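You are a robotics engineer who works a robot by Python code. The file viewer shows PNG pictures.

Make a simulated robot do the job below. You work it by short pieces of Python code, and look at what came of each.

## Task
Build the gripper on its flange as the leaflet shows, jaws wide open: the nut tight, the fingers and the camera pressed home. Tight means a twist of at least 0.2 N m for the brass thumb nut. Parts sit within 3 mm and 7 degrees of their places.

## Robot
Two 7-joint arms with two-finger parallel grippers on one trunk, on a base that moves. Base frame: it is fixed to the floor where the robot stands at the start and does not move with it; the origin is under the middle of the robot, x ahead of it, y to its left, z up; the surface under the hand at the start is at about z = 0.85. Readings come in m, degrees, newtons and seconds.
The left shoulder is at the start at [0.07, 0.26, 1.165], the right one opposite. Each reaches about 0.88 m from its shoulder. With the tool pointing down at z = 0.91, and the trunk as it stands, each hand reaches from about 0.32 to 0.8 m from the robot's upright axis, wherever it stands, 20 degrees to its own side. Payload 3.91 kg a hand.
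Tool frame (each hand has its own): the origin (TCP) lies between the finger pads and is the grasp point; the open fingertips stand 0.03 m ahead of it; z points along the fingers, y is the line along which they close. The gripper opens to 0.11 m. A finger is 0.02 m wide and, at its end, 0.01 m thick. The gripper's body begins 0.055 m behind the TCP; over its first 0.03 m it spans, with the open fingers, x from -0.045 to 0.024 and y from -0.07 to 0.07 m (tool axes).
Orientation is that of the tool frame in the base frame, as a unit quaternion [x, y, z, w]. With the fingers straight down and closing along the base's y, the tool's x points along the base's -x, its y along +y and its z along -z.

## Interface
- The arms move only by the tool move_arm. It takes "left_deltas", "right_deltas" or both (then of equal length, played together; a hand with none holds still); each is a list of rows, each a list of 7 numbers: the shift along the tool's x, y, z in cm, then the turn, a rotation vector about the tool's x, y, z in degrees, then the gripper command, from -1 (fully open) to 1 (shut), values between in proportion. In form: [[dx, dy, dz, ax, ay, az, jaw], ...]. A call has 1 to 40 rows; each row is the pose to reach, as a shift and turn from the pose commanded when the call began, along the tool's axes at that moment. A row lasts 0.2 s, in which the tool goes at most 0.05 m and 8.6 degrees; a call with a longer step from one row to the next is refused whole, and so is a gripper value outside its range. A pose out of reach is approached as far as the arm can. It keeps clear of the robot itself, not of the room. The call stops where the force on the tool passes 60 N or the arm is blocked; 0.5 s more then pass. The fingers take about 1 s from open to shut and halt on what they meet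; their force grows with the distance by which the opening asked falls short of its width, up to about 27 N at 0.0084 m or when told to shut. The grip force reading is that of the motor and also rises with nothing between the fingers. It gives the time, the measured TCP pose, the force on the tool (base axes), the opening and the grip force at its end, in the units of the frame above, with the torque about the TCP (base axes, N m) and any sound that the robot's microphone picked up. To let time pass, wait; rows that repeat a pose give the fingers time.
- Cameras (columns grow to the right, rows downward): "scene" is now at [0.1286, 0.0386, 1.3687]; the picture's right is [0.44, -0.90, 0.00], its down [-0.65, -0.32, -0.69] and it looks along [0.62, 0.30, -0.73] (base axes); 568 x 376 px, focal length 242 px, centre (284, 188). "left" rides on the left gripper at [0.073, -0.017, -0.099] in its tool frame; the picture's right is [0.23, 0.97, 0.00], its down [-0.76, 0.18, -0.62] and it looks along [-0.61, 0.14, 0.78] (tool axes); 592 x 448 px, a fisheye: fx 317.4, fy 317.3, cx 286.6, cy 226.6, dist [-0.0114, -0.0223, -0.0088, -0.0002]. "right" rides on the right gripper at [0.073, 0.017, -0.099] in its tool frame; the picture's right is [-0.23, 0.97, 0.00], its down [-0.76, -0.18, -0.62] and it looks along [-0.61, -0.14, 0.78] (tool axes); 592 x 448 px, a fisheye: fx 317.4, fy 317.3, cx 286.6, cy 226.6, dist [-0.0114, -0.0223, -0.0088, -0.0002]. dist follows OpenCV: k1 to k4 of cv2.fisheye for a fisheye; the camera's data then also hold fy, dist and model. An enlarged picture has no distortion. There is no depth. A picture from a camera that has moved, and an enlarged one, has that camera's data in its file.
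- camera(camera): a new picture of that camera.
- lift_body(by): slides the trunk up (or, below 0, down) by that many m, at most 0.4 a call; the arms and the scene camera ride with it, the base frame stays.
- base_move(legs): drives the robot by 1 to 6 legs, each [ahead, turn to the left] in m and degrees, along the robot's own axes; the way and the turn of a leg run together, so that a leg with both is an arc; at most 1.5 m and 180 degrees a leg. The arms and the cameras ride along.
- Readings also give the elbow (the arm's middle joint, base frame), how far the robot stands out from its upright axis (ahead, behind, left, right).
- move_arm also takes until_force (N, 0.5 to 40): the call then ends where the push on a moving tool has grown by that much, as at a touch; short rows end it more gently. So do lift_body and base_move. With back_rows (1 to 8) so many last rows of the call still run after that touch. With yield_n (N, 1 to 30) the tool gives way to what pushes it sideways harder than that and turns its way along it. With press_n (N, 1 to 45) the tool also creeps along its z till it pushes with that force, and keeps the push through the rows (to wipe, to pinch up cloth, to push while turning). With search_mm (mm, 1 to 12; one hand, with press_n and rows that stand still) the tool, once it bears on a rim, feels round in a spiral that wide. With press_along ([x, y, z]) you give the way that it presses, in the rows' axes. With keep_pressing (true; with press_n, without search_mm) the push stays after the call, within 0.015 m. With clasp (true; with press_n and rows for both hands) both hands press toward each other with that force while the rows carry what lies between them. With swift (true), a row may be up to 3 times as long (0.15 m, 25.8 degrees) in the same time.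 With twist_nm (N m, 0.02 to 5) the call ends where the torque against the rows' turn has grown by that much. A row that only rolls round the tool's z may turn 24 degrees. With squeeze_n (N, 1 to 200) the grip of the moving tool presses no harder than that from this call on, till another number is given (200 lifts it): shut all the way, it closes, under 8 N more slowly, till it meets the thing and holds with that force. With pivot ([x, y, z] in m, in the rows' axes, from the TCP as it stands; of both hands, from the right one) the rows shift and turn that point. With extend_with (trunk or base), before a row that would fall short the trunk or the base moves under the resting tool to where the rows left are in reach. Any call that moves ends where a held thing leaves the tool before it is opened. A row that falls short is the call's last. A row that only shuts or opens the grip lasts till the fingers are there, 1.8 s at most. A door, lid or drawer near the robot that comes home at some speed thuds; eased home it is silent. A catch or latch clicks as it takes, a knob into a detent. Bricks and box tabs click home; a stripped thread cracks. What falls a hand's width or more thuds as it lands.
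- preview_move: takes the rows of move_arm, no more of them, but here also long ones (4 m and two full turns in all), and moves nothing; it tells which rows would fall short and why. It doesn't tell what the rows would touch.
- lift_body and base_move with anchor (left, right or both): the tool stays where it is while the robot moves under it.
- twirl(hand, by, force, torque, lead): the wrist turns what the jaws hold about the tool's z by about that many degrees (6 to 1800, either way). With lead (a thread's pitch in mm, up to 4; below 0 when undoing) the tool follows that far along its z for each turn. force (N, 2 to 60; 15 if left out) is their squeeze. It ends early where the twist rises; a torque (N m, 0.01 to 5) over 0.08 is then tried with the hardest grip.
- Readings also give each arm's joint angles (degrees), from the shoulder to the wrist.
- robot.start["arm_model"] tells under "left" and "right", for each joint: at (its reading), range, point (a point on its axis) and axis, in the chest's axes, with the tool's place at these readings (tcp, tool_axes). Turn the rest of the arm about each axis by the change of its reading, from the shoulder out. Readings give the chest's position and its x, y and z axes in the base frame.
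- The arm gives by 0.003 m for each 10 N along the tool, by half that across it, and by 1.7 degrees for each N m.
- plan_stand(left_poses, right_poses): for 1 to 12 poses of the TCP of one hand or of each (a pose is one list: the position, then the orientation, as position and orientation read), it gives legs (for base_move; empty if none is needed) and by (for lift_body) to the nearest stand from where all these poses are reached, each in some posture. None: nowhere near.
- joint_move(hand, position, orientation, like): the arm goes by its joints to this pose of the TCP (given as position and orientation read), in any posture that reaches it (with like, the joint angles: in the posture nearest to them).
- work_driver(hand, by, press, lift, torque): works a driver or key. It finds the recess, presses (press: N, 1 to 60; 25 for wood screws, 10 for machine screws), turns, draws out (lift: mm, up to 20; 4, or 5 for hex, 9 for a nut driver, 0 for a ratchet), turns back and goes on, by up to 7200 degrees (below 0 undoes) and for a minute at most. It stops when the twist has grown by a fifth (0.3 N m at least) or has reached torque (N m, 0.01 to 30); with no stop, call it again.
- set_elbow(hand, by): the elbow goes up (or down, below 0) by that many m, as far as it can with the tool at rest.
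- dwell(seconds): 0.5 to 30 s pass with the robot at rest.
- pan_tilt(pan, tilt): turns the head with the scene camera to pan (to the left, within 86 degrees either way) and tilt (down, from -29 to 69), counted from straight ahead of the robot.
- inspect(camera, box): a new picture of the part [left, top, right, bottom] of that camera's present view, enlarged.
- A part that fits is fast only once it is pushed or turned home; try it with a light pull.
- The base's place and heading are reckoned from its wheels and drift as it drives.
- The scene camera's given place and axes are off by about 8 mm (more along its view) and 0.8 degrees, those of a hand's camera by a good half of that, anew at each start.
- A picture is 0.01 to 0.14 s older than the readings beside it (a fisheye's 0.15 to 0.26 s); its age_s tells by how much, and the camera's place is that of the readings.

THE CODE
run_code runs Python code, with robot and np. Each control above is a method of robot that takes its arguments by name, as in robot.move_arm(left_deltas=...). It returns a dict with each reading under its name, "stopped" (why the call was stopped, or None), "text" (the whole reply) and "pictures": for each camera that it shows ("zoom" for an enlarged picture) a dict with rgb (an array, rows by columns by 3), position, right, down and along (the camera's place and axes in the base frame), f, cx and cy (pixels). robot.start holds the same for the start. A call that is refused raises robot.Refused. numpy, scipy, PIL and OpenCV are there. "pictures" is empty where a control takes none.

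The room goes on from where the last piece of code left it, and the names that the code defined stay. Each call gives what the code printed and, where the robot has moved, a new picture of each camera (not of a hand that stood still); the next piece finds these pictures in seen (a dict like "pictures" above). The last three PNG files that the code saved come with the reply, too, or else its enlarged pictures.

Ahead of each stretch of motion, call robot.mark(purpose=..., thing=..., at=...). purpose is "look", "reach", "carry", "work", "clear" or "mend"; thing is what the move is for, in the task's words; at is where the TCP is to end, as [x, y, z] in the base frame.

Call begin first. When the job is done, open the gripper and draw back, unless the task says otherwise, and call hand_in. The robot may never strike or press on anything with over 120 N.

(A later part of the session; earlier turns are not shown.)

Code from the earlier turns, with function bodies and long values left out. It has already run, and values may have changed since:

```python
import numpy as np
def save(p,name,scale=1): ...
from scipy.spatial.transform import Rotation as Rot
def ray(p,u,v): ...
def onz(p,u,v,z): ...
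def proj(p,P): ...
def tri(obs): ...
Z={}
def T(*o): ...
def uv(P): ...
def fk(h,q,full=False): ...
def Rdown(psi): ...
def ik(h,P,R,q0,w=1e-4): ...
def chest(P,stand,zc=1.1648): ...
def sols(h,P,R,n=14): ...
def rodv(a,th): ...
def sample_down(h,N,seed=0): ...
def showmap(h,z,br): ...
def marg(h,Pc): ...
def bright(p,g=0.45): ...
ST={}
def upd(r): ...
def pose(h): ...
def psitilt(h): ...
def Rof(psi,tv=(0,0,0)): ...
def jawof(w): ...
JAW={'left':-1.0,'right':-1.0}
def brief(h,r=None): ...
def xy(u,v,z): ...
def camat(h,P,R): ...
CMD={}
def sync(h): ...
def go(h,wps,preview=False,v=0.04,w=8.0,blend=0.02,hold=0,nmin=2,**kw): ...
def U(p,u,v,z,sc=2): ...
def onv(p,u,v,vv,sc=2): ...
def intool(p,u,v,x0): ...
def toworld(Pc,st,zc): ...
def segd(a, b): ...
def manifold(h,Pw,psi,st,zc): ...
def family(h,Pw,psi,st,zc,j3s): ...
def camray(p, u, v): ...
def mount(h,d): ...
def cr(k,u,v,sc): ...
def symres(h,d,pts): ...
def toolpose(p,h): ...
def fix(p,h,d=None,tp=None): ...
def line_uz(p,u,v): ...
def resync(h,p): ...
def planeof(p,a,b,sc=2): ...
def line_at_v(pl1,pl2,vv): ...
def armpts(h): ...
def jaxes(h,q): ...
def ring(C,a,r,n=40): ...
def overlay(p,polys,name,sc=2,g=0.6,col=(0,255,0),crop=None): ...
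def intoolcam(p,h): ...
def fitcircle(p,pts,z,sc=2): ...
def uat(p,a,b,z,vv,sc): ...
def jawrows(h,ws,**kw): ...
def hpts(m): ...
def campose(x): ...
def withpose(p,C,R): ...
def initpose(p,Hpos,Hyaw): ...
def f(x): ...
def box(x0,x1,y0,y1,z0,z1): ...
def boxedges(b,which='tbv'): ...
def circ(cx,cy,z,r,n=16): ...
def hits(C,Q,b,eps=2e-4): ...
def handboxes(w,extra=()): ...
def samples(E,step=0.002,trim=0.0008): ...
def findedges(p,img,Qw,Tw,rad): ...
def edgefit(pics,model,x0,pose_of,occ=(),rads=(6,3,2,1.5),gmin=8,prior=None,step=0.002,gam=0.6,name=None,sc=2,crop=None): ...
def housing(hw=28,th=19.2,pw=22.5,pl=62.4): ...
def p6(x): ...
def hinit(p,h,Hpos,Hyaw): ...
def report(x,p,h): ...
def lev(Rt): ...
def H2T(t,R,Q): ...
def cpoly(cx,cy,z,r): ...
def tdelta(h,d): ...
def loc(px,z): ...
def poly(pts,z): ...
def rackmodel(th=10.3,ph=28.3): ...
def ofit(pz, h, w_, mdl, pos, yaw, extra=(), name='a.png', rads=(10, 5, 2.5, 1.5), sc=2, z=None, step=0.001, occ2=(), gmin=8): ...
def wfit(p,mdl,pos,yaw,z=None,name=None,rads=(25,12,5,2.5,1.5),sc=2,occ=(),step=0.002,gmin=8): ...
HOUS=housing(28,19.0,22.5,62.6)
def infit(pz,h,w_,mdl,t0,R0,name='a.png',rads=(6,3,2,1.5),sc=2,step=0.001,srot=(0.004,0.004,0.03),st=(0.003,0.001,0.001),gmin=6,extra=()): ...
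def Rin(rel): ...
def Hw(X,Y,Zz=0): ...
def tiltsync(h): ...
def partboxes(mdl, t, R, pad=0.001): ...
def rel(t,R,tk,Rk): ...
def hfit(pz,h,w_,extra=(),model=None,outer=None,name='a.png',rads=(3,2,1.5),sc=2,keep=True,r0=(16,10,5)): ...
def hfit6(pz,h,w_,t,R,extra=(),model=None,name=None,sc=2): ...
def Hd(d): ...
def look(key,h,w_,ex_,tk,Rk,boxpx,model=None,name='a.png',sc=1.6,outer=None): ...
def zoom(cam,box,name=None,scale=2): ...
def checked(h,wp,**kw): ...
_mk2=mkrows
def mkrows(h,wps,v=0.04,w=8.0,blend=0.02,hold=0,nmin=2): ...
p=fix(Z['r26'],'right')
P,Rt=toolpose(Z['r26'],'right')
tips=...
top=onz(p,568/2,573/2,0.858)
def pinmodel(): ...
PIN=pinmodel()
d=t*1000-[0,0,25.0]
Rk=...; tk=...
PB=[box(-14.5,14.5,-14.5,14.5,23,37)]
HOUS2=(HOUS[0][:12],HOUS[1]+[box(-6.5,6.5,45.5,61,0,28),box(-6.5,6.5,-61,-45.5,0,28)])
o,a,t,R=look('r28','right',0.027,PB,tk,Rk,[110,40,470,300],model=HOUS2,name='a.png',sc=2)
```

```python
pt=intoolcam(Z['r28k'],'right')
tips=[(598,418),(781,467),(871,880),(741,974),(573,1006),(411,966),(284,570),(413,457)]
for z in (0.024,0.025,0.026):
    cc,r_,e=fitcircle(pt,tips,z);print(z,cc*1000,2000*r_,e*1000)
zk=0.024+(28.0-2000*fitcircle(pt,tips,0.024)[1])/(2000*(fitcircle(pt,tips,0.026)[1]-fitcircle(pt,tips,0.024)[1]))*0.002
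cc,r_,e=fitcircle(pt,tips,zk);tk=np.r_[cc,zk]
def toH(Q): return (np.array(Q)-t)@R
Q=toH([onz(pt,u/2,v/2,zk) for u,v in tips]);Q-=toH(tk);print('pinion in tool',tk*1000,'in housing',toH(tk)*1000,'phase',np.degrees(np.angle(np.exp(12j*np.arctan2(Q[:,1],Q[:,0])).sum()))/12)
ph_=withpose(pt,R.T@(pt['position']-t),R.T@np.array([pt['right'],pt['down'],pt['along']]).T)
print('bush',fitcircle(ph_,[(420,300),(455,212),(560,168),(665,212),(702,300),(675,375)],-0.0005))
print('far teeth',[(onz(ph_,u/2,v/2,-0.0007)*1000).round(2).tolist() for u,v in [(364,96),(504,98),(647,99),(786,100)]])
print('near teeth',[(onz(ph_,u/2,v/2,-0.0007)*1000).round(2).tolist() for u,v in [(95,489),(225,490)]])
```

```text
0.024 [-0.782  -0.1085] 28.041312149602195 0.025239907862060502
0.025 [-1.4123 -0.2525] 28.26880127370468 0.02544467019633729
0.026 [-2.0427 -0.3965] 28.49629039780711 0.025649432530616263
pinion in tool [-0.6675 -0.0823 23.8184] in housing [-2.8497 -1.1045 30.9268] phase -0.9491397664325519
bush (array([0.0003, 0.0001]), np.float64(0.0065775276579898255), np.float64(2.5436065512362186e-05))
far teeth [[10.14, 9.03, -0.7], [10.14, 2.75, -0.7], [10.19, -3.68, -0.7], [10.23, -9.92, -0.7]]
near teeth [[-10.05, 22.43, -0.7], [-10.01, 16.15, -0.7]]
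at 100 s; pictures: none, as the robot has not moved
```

```python
Rk=Rin(15)
r=go('right',[dict(dp=Hd([2.9,1.15,-6]),psi=CMD['right'][3]-1.2,v=0.004),dict(dp=Hd([0,0,-11.5]),v=0.004)],blend=0)
o,a,t,R=look('r29','right',0.027,PB,tk,Rk,[110,40,470,300],model=HOUS2,name=None,sc=2)
Z['r29k']=zoom('right',[240,135,340,235]);save(bright(Z['r29k'],0.55),'b.png',1.6)
```

```text
cmd [   0.4288    0.4252    0.954  -145.2       0.        0.        0.    ] read-cmd mm [-0.7 -0.6  0.7]
right p [0.4281 0.4246 0.9547] psi -144.98 tilt [-0.18  0.18] F [0.4, -0.1, -0.2] T [-0.02, 0.01, 0.0] w 0.0259 gf 16.0 q [78, -4, -114, 88, -67, -11, -6] t 101.3
   > right joints allow a turn about the tool's z of: [180.0, -180.0]
tool in housing mm [ 1.22  1.37 37.88] | housing [0.4288 0.4223 0.9169] yaw 21.86 sd [0.04 0.04 0.07 0.61] e 0.32 n 193
   tilt by camera [-0.2   0.07]
part in housing mm [ 0.49  1.24 14.06] rpy [   0.07   -0.2  -151.92]
at 101 s; pictures: scene, right, b.png
```

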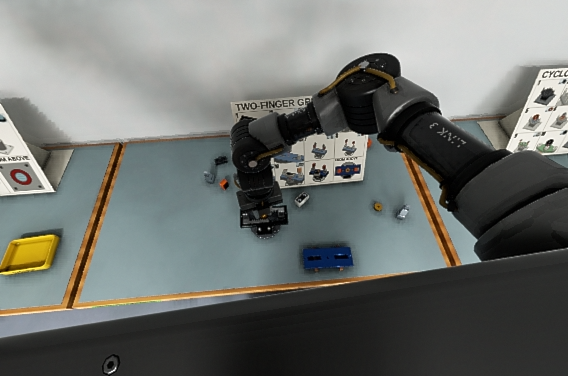

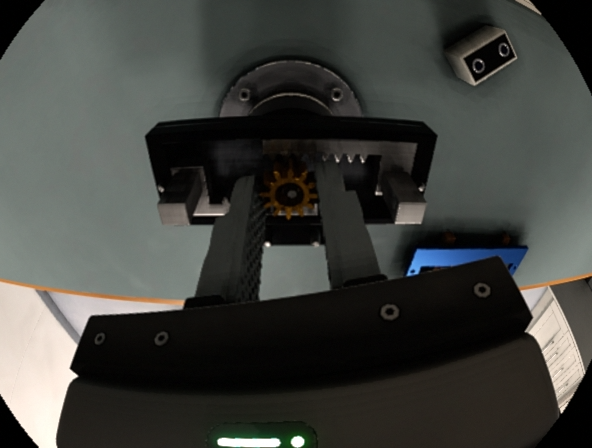

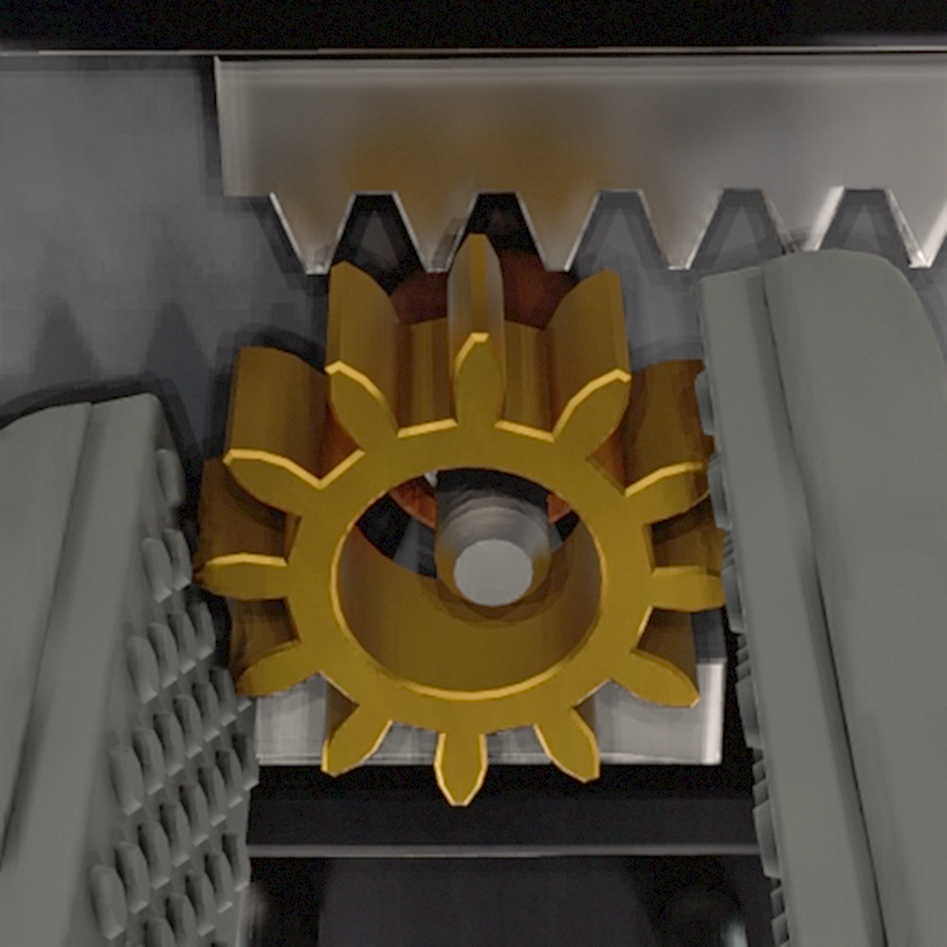

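```python
robot.mark(purpose='work',thing='pinion into mesh with the racks',at=Hw(0,0,30).round(3).tolist())
r=go('right',[dict(dp=Hd([-0.35,-1.25,-1.0]),v=0.0009),dict(dp=Hd([0,0,-6.6]),v=0.001)],blend=0,until_force=4)
o,a,t,R=look('r30','right',0.027,PB,tk,Rk,[110,40,470,300],model=HOUS2,name=None,sc=2)
Z['r30k']=zoom('right',[240,135,340,235]);save(bright(Z['r30k'],0.55),'b.png',1.6)
```

```text
[synced] stopped: stopped in row 9 (right hand): the force on the tool changed by as much as was asked; the commanded pose now lies on the row's line, as far along as the tool got
right p [0.4255 0.424  0.9489] psi -144.98 tilt [-0.29  0.15] F [-0.5, 0.1, 0.4] T [-0.03, -0.01, -0.02] w 0.0259 gf 16.2 q [78, -5, -114, 88, -66, -11, -7] t 103.7
   > right joints allow a turn about the tool's z of: [180.0, -180.0]
   > stopped in row 9 (right hand): the force on the tool changed by as much as was asked; the commanded pose now lies on the row's line, as far along as the tool got
tool in housing mm [ 1.16  0.33 30.34] | housing [0.4266 0.4236 0.9182] yaw 21.92 sd [0.04 0.04 0.07 0.65] e 0.31 n 185
   tilt by camera [-0.19  0.06]
part in housing mm [0.44 0.2  6.52] rpy [   0.07   -0.19 -151.97]
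at 104 s; pictures: scene, right, b.png
```

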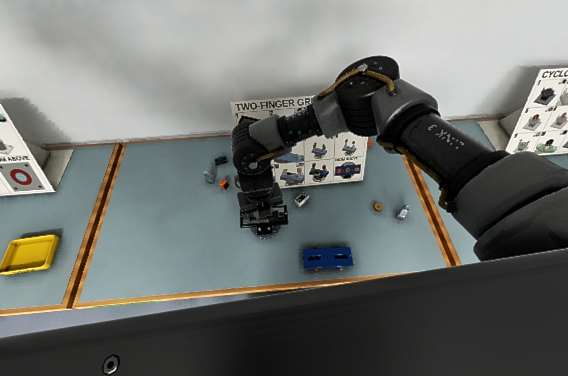

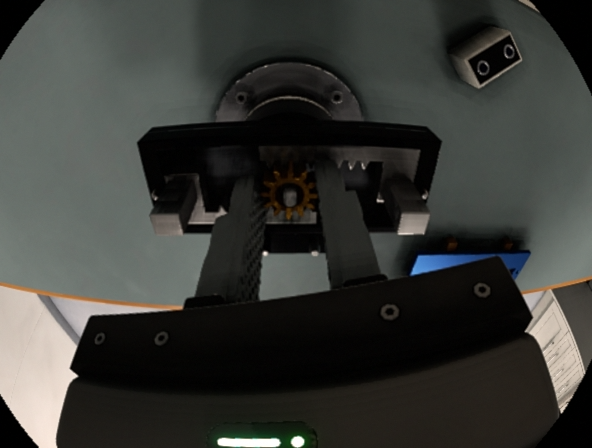

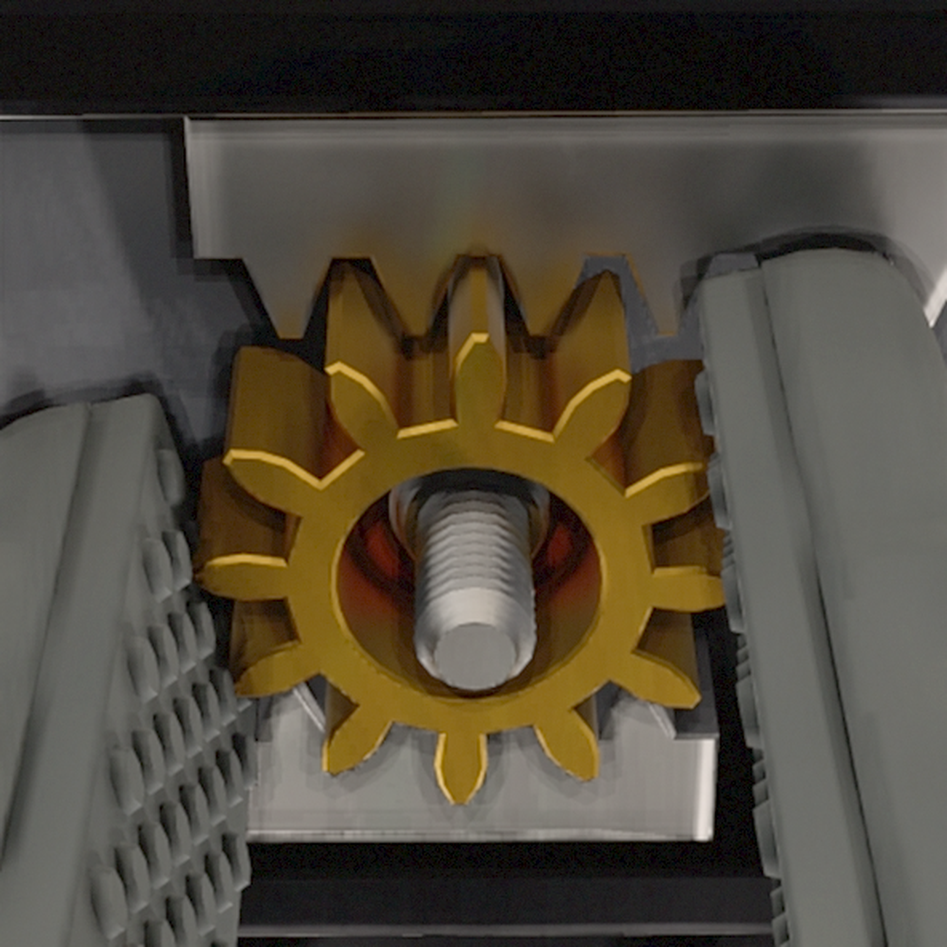

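```python
CMD['right'][4:7]=0
robot.mark(purpose='clear',thing='pinion',at=(CMD['right'][:3]+[0,0,0.0]).round(3).tolist())
r=jawrows('right',[0.036,0.036])
Z['r31k']=zoom('right',[225,110,355,240]);save(bright(Z['r31k'],0.55),'b.png',1.6)
Z['s31c']=zoom('scene',[290,232,366,282]);save(bright(Z['s31c'],0.7),'a.png',1.8)
```

```text
right p [0.4254 0.4243 0.949 ] psi -144.98 tilt [-0.29  0.15] F [-0.3, 0.6, -0.3] T [0.02, 0.0, -0.03] w 0.0362 gf 0.0 q [78, -5, -114, 88, -66, -11, -7] t 104.4
   > right joints allow a turn about the tool's z of: [180.0, -180.0]
at 104 s; pictures: scene, right, b.png, a.png
```

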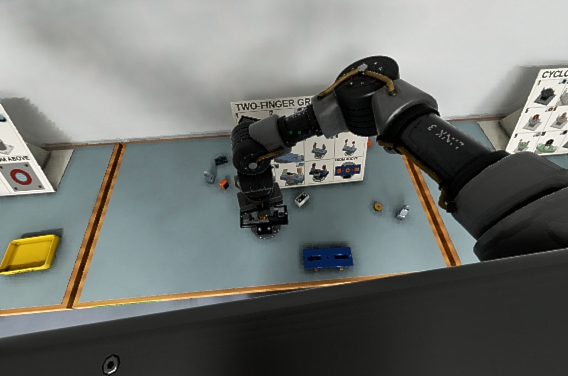

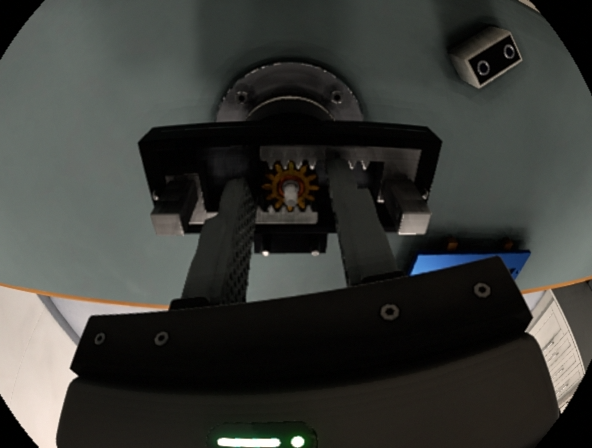

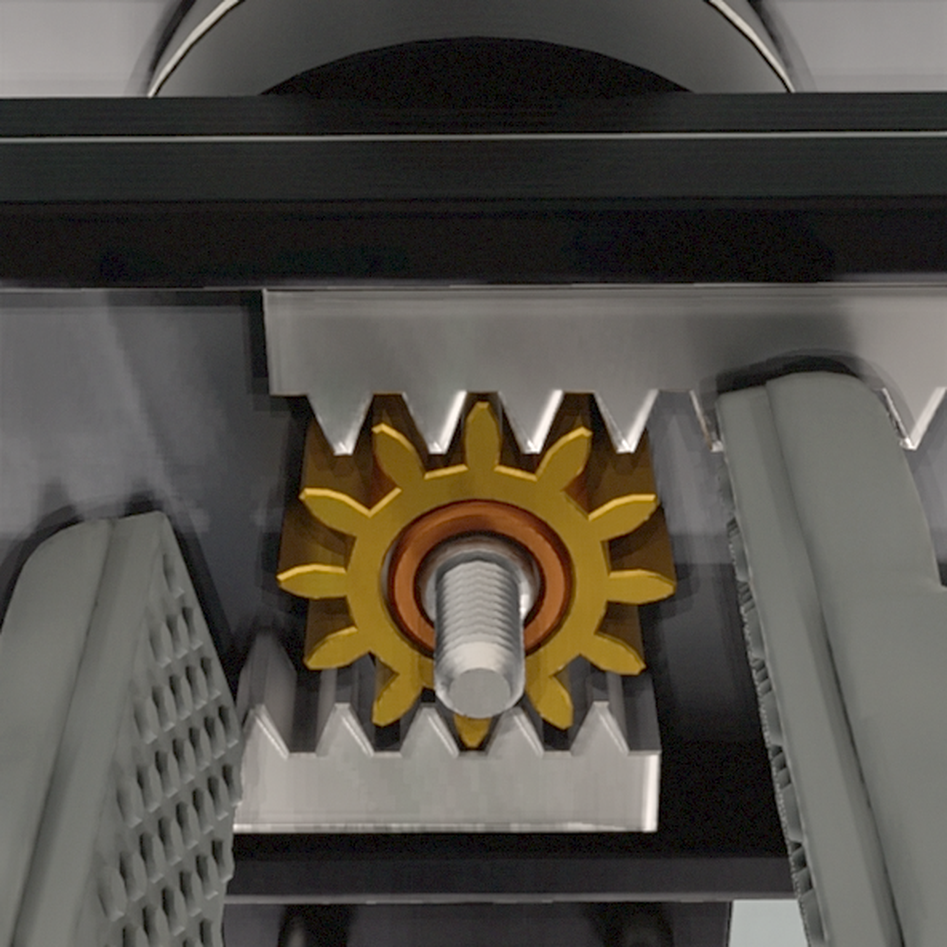

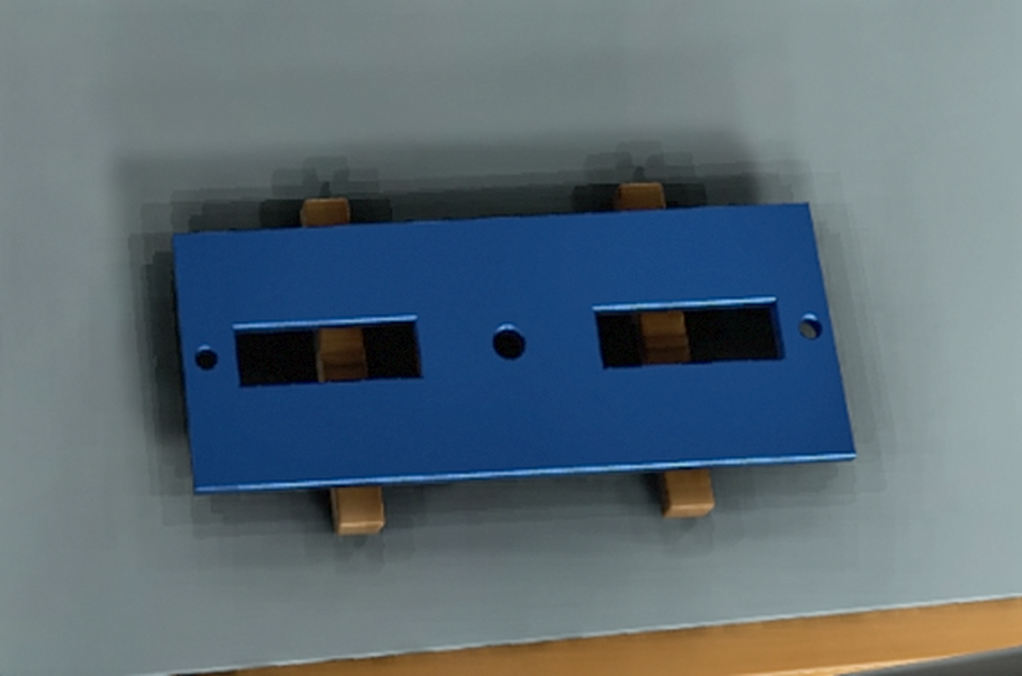

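```python
ps=Z['s31c'];cs=[(173,235),(808,203),(856,455),(195,489)]
for z in (0.858,0.862,0.866):
    Q=np.array([onz(ps,u/1.8,v/1.8,z) for u,v in cs]);print(z,Q.mean(0),[round(np.linalg.norm(Q[i]-Q[i-1])*1000,1) for i in range(4)])
Q=np.array([onz(ps,u/1.8,v/1.8,0.862) for u,v in cs]);Cc=Q.mean(0);ey=(Q[0]+Q[3]-Q[1]-Q[2]);ey/=np.linalg.norm(ey);ex=np.array([ey[1],-ey[0],0]);yc=np.degrees(np.arctan2(ex[1],ex[0]));print(yc,uv(Cc))
for px in [(233,324),(417,315),(423,376),(240,386),(593,306),(776,297),(785,358),(604,368),(206,357),(509,341),(810,326)]:
    d=onz(ps,px[0]/1.8,px[1]/1.8,0.862)-Cc;print(px,round(d@ex*1000,1),round(d@ey*1000,1))
for px in [(357,515),(688,497)]:
    d=onz(ps,px[0]/1.8,px[1]/1.8,0.858)-Cc;print('batten',round(d@ex*1000,1),round(d@ey*1000,1))
Pc=Cc+[-0.002,0,0]
wp=[dict(z=0.997,v=0.025),dict(p=np.r_[Pc[:2]+[0.01,0.02],0.985],psi=yc-96,jaw=jawof(0.076)),dict(p=np.r_[Pc[:2],0.935],psi=yc-90,v=0.025)]
Y=go('right',wp+[dict(z=0.886)],preview=True)
```

```text
0.858 [0.3795 0.2066 0.858 ] [np.float64(55.7), np.float64(144.7), np.float64(55.9), np.float64(145.0)]
0.862 [0.3783 0.207  0.862 ] [np.float64(55.4), np.float64(143.9), np.float64(55.5), np.float64(144.2)]
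0.866 [0.3771 0.2074 0.866 ] [np.float64(55.1), np.float64(143.1), np.float64(55.2), np.float64(143.4)]
20.38265159682693 [0.4298 0.0352 0.862 ]
(233, 324) 7.2 60.4
(417, 315) 7.2 19.4
(423, 376) -6.2 19.8
(240, 386) -6.3 60.2
(593, 306) 7.2 -19.9
(776, 297) 7.1 -60.9
(785, 358) -6.3 -60.5
(604, 368) -6.5 -20.3
(206, 357) 0.3 67.1
(509, 341) 0.4 -0.2
(810, 326) 0.4 -67.3
batten -34.1 37.2
batten -33.9 -35.1
15 rows; every row is in reach
at 104 s; pictures: scene
```

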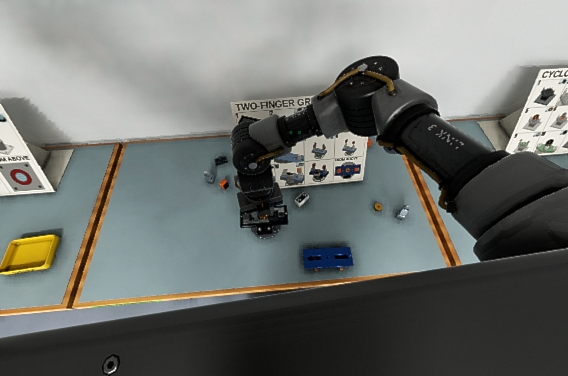

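```python
robot.mark(purpose='reach',thing='cover',at=[round(Pc[0],3),round(Pc[1],3),0.886])
r=go('right',wp)
def covermodel(th=4.0,hw=28,sw=6.7):
    b0=box(-hw,hw,-72,72,-th,0);E=boxedges(b0,'tb')
    for sg in (1,-1):
        E+=boxedges(box(-sw,sw,*sorted((sg*19.9,sg*60.6)),-1,0),'t')+circ(0,sg*67.1,0,2.45,8)
    E+=circ(0,0,0,3.45,12)
    return E,[b0]
COV=covermodel()
Z['r32']=zoom('right',[150,0,430,290]);Pc,yc,t,R=ofit(Z['r32'],'right',0.076,COV,Pc,yc,name='a.png',sc=2,rads=(16,10,5,2.5,1.5),step=0.002)
```

```text
cmd [  0.3763   0.207    0.935  -69.6173   0.       0.       0.    ] read-cmd mm [ 1.1 -2.7 -1.1]
right p [0.3774 0.2043 0.9339] psi -69.38 tilt [-0.09  0.07] F [0.3, -0.3, 0.2] T [0.02, 0.02, 0.0] w 0.0762 gf 0.0 q [74, 16, -127, 127, -64, -36, -67] t 107.6
   > right joints allow a turn about the tool's z of: [240.0, -100.0]
in tool mm [ 2.15 -0.51 72.05] | base [0.3776 0.2075 0.8613] yaw 19.91 sd [0.02 0.03 0.08 0.59] e 0.42 n 349
at 108 s; pictures: scene, right, a.png
```

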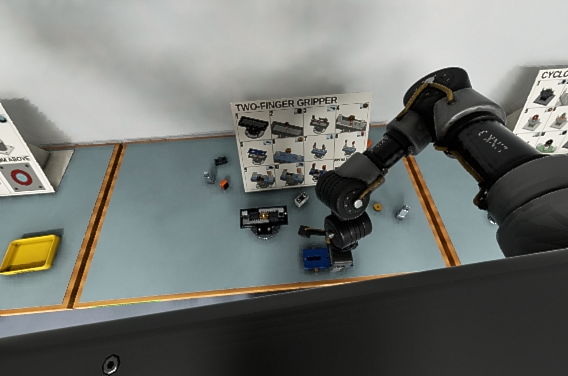

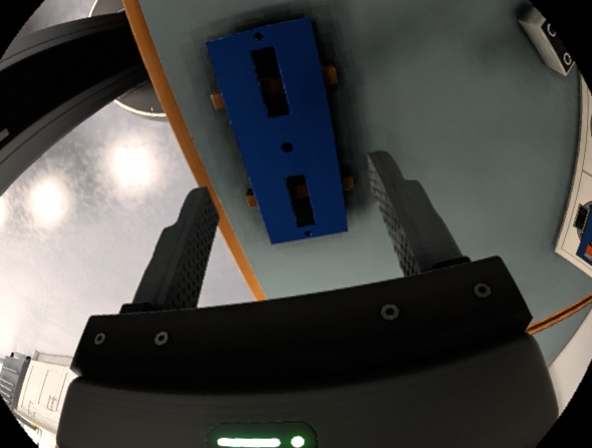

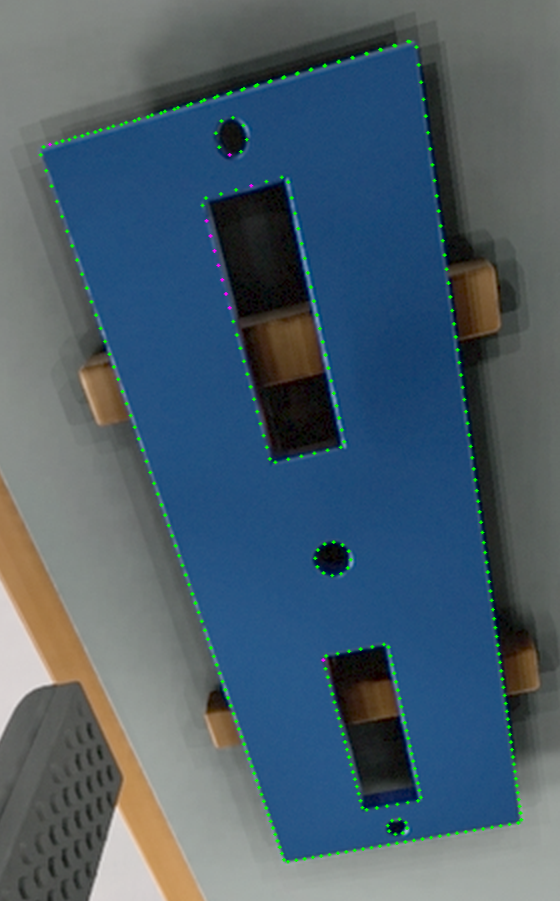

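```python
d=t*1000-[0,0,25.0]
r=go('right',[dict(dp=tdelta('right',[d[0]*0.6,d[1],d[2]-20]),psi=CMD['right'][3]+(yc-90-psitilt('right')[0]),v=0.015,jaw=jawof(0.068)),dict(dp=[0,0,-0.020],v=0.01)])
Z['r33']=zoom('right',[130,0,440,300]);tk,Rk=infit(Z['r33'],'right',0.068,COV,np.array([0,0,0.025]),Rin(90),name='a.png',rads=(12,6,2.5,1.5),st=(0.003,0.003,0.003),sc=1.8,step=0.002)
```

```text
cmd [  0.3754   0.208    0.888  -70.3239   0.       0.       0.    ] read-cmd mm [ 2.4 -1.7 -0.4]
right p [0.3778 0.2063 0.8876] psi -70.05 tilt [0.1  0.35] F [-0.4, -0.3, -0.9] T [0.02, 0.01, 0.03] w 0.0681 gf 0.0 q [67, 19, -124, 119, -61, -39, -78] t 109.5
   > right joints allow a turn about the tool's z of: [250.0, -100.0]
in tool mm [ 2.35 -2.21 22.79] rot deg [-0.   -0.09  0.24] sd [0.02 0.03 0.11 1.95 3.01 0.55] e 0.36 n 297
at 110 s; pictures: scene, right, a.png
```

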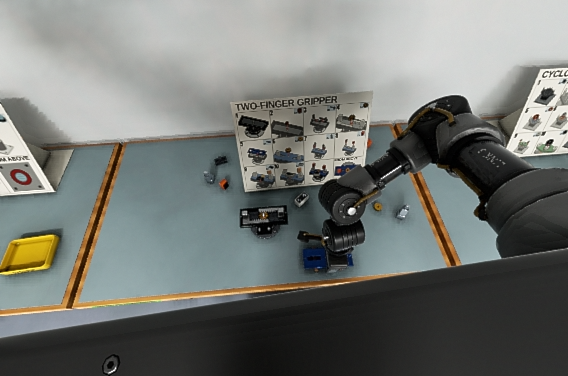

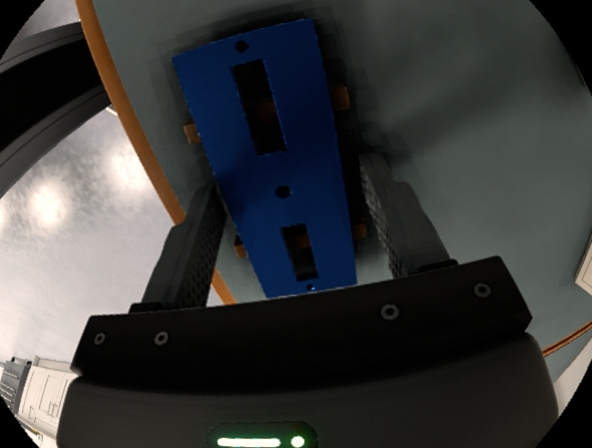

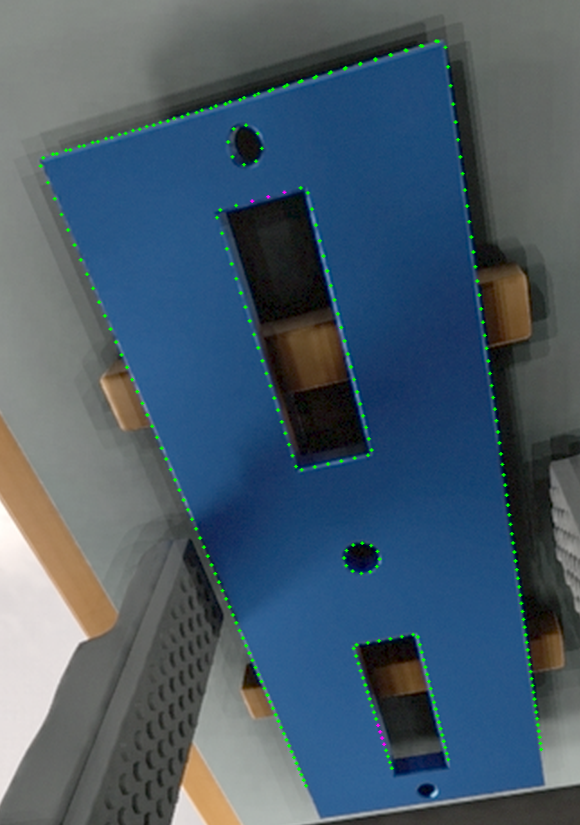

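```python
r=go('right',[dict(dp=tdelta('right',[2.3,-2.2,-2.0]),v=0.002)],blend=0)
Z['r34']=zoom('right',[130,0,440,300]);tk,Rk=infit(Z['r34'],'right',0.068,COV,np.array([0,0,0.025]),Rin(90),name='a.png',rads=(12,6,2.5,1.5),st=(0.003,0.003,0.003),sc=0.8,step=0.002)
if 0.0238<tk[2]<0.0262:
    r=jawrows('right',[0.06,0.0],squeeze_n=200)
    Z['r35']=zoom('right',[130,0,440,300]);tk,Rk=infit(Z['r35'],'right',0.056,COV,tk*[1,0,1],Rin(90),name='a.png',rads=(6,2.5,1.5),st=(0.003,0.003,0.003),sc=1.8,step=0.002,srot=(0.01,0.01,0.01))
```

```text
cmd [  0.3725   0.2094   0.89   -70.3239   0.       0.       0.    ] read-cmd mm [ 3.9 -1.6  0.9]
right p [0.3764 0.2078 0.8909] psi -70.05 tilt [0.1  0.35] F [0.2, 0.6, 0.2] T [-0.03, 0.04, 0.01] w 0.0681 gf 0.0 q [67, 18, -124, 119, -62, -39, -77] t 110.4
   > right joints allow a turn about the tool's z of: [250.0, -100.0]
in tool mm [ 0.08  0.6  24.71] rot deg [-1.59 -0.    0.11] sd [0.03 0.04 0.13 7.5  1.59 0.59] e 0.43 n 288
right p [0.3764 0.2078 0.8908] psi -70.05 tilt [0.1  0.35] F [-0.2, -0.8, 0.3] T [0.02, -0.05, 0.02] w 0.0554 gf 26.9 q [67, 18, -124, 119, -62, -39, -77] t 111.7
   > right joints allow a turn about the tool's z of: [250.0, -100.0]
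in tool mm [-0.69 -0.04 24.19] rot deg [-1.89 -0.03  0.11] sd [0.04 0.04 0.13 8.61 2.41 0.62] e 0.47 n 252
at 112 s; pictures: scene, right, a.png
```

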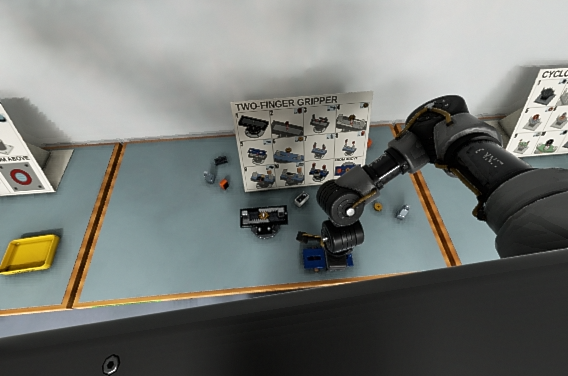

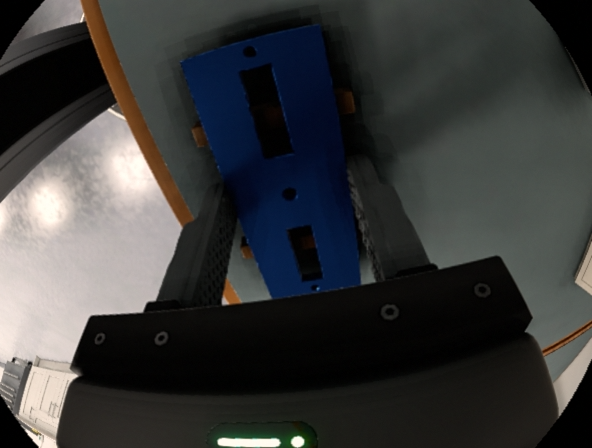

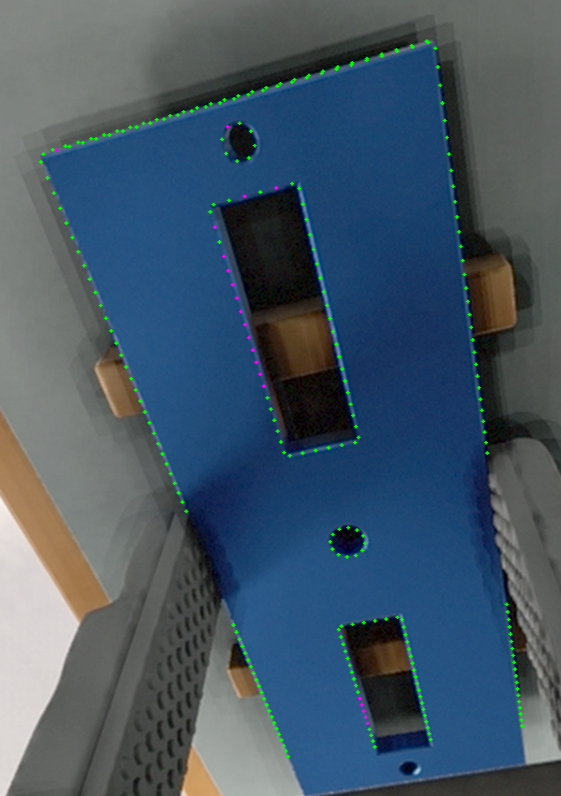

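```python
HB={'pos':np.array([0.4268,0.4232,0.9177]),'yaw':21.95}
robot.mark(purpose='carry',thing='cover onto the housing',at=Hw(0,0,29).round(3).tolist())
r=checked('right',[dict(z=0.925,v=0.015),dict(p=xy(0.47,0.085,0.997),psi=-68.3,v=0.03),dict(p=Hw(0,-1.5,82),v=0.03),dict(p=Hw(0,-1.5,72),v=0.008),dict(p=Hw(0,-1.5,63),v=0.003)])
Z['r36']=zoom('right',[130,0,440,300]);save(bright(Z['r36'],0.5),'a.png',2.2)
Z['s36']=zoom('scene',[228,185,304,240]);save(bright(Z['s36'],0.6),'b.png',2)
tk,Rk=infit(Z['r36'],'right',0.056,COV,tk,Rin(90),name=None,rads=(6,2.5,1.5),st=(0.003,0.0005,0.003),step=0.002,srot=(0.0003,0.01,0.01))
```

```text
cmd [  0.4274   0.4218   0.9807 -68.3      0.       0.       0.    ] read-cmd mm [ 2.3 -0.8  0.4]
right p [0.4297 0.421  0.9811] psi -68.14 tilt [-0.03  0.16] F [-0.6, -0.4, -1.6] T [0.02, 0.0, 0.01] w 0.0554 gf 26.6 q [82, -4, -113, 92, -68, -9, -80] t 115.3
   > right joints allow a turn about the tool's z of: [250.0, -110.0]
in tool mm [-0.74 -0.12 25.78] rot deg [-0.   -0.25  0.13] sd [0.02 0.03 0.11 0.15 2.23 0.54] e 0.41 n 257
at 115 s; pictures: scene, right, a.png, b.png
```

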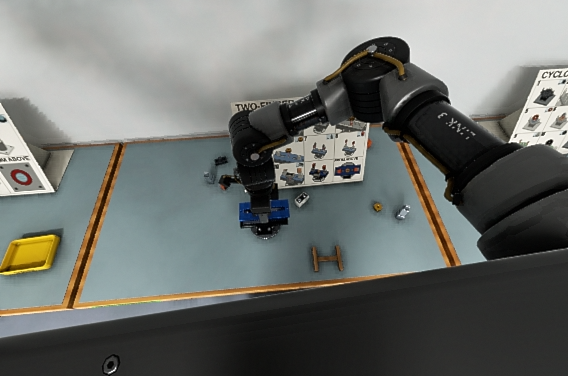

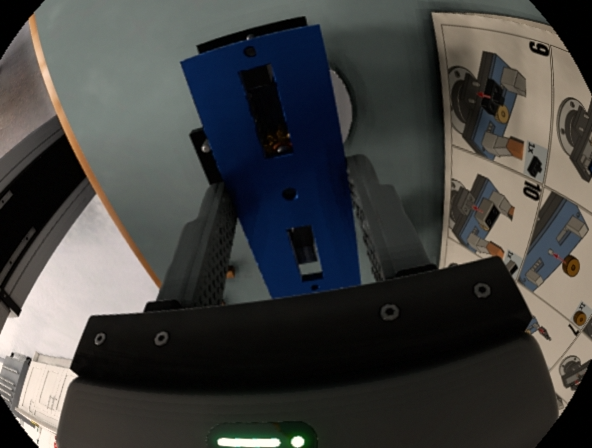

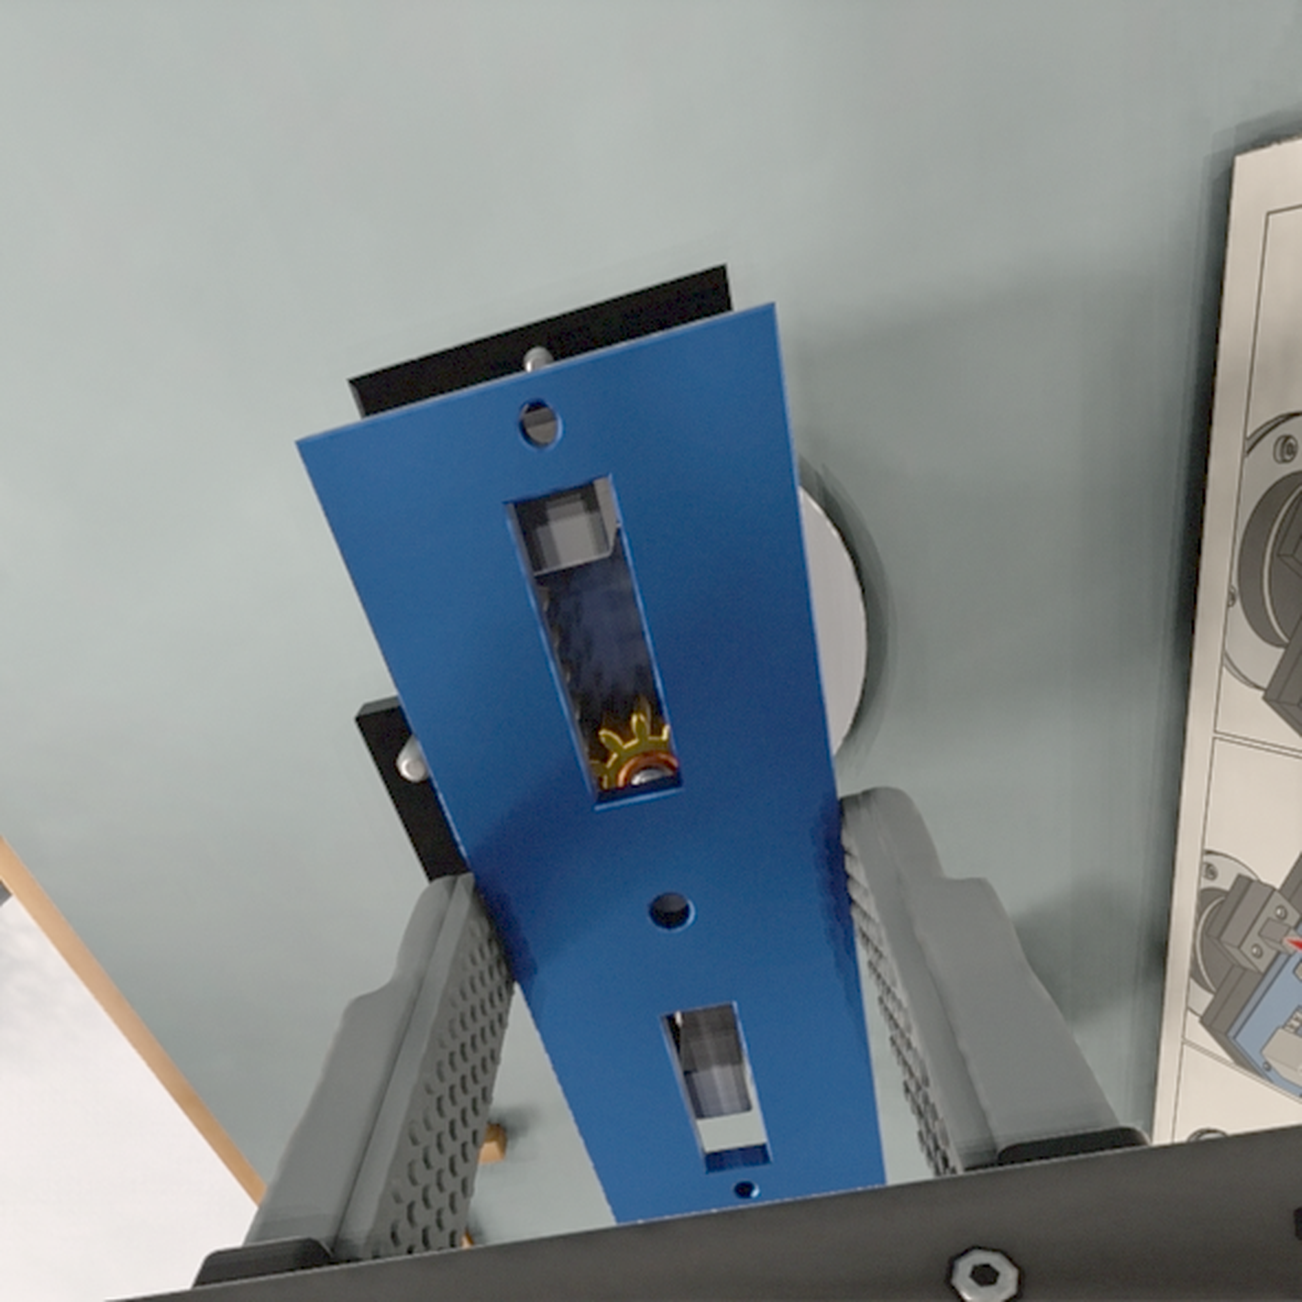

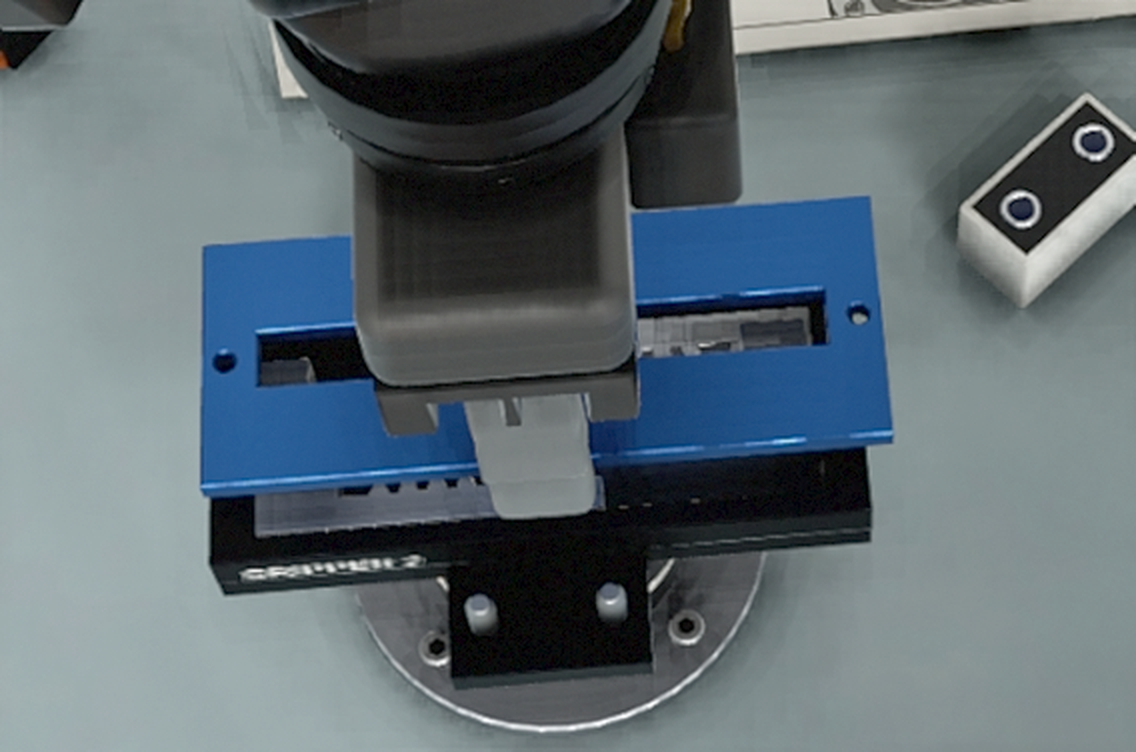

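```python
SHELF=box(-53.6,-28,-22,22,-18.5,-12.4)
def posts(yl=53.35,yr=-53.3):
    return [box(-6,6,yl-7,yl+7,-0.7,27.6),box(-6,6,yr-7,yr+7,-0.7,27.6)]
HC=(boxedges(box(-28,28,-72,72,-19,0))+poly([(-30,22),(-53.6,22),(-53.6,-22),(-30,-22)],-12.4),[HOUS[1][0],SHELF])
def coverocc(tk,Rk,m=1.0):
    B=[box(-28-m,-6.7+m,-72-m,72+m,-4,0),box(6.7-m,28+m,-72-m,72+m,-4,0),box(-7,7,-19.9-m,19.9+m,-4,0),box(-7,7,60.6-m,72+m,-4,0),box(-7,7,-72-m,-60.6+m,-4,0)]
    return partboxes((None,B),tk,Rk,0)
def covlook(key,skey,name='a.png'):
    CB=coverocc(tk,Rk)
    t,R,P,Rt=hfit(Z[key],'right',0.056,CB,model=HC,name=name,sc=1.6,r0=(16,10,5));o,a=rel(t,R,tk,Rk)
    ps=Z[skey];hand=(P,Rt,handboxes(0.056,[box(-50,30,-60,60,-140,-50),box(-45,45,-45,45,-300,-100)]))
    Hs,ys=wfit(ps,HC,[0.4262,0.4228,0.918],22.6,z=0.918,rads=(10,5,2.5,1.5),occ=[hand,(P,Rt,coverocc(tk,Rk,2.5))],name='b.png',sc=1.5)
    Cs,yc_=wfit(ps,COV,Hs+Hd(o*1000),ys+a[2],z=0.918+o[2],rads=(8,4,2.5,1.5),occ=[hand],name='c.png',sc=1.5)
    print('scene: cover in housing',np.round(Rot.from_euler('z',-ys,degrees=True).as_matrix()@(Cs-Hs)*1000,2),'yaw %.2f'%(yc_-ys))
    return o,a,t,R
o,a,t,R=covlook('r36','s36')
```

```text
tool in housing mm [ 2.75 -2.66 62.65] | housing [0.4257 0.4223 0.9185] yaw 21.86 sd [0.03 0.09 0.21 1.28] e 0.28 n 106
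part in housing mm [ 2.53 -3.41 36.87] rpy [-0.26  0.22 -0.2 ]
base [0.4266 0.4231 0.918 ] yaw 22.50 sd [0.04 0.06 0.01 0.88] e 0.30 n 164
base [0.4298 0.4193 0.9549] yaw 22.29 sd [0.04 0.05 0.01 0.73] e 0.46 n 188
scene: cover in housing [ 1.57 -4.8  36.87] yaw -0.21
at 115 s; pictures: a.png, b.png, c.png
```

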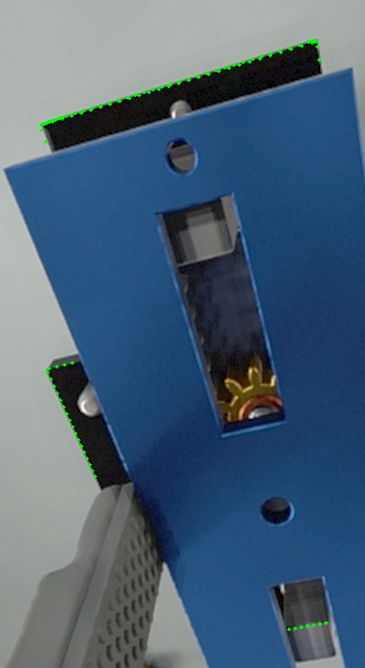

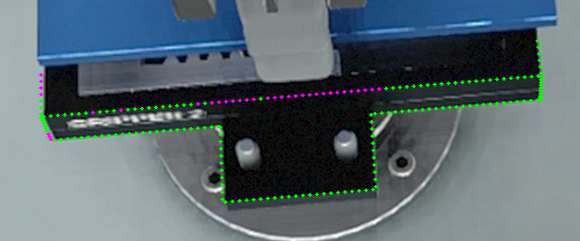

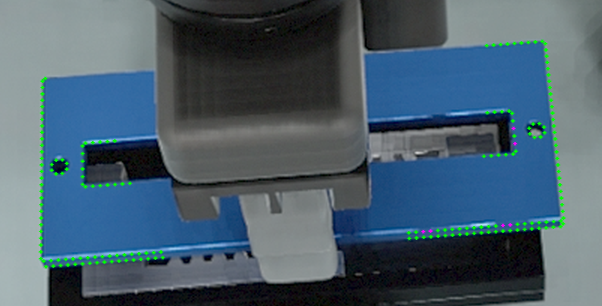

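```python
def slotviews(k):
    Z[k+'L']=zoom('right',[222,20,302,110]);Z[k+'R']=zoom('right',[268,220,338,296])
    for s_,n in (('L','a.png'),('R','b.png')):
        pt=intoolcam(Z[k+s_],'right')
        polys=[H2T(t,R,np.array([[b_[i][0],b_[j][1],b_[1][2]] for i,j in((0,0),(1,0),(1,1),(0,1),(0,0))])) for b_ in posts()]+[H2T(t,R,cpoly(0,67.2,5,1.3))]
        overlay(pt,polys,n,1.6,0.5)
slotviews('r36')
```

```text
at 115 s; pictures: a.png, b.png
```

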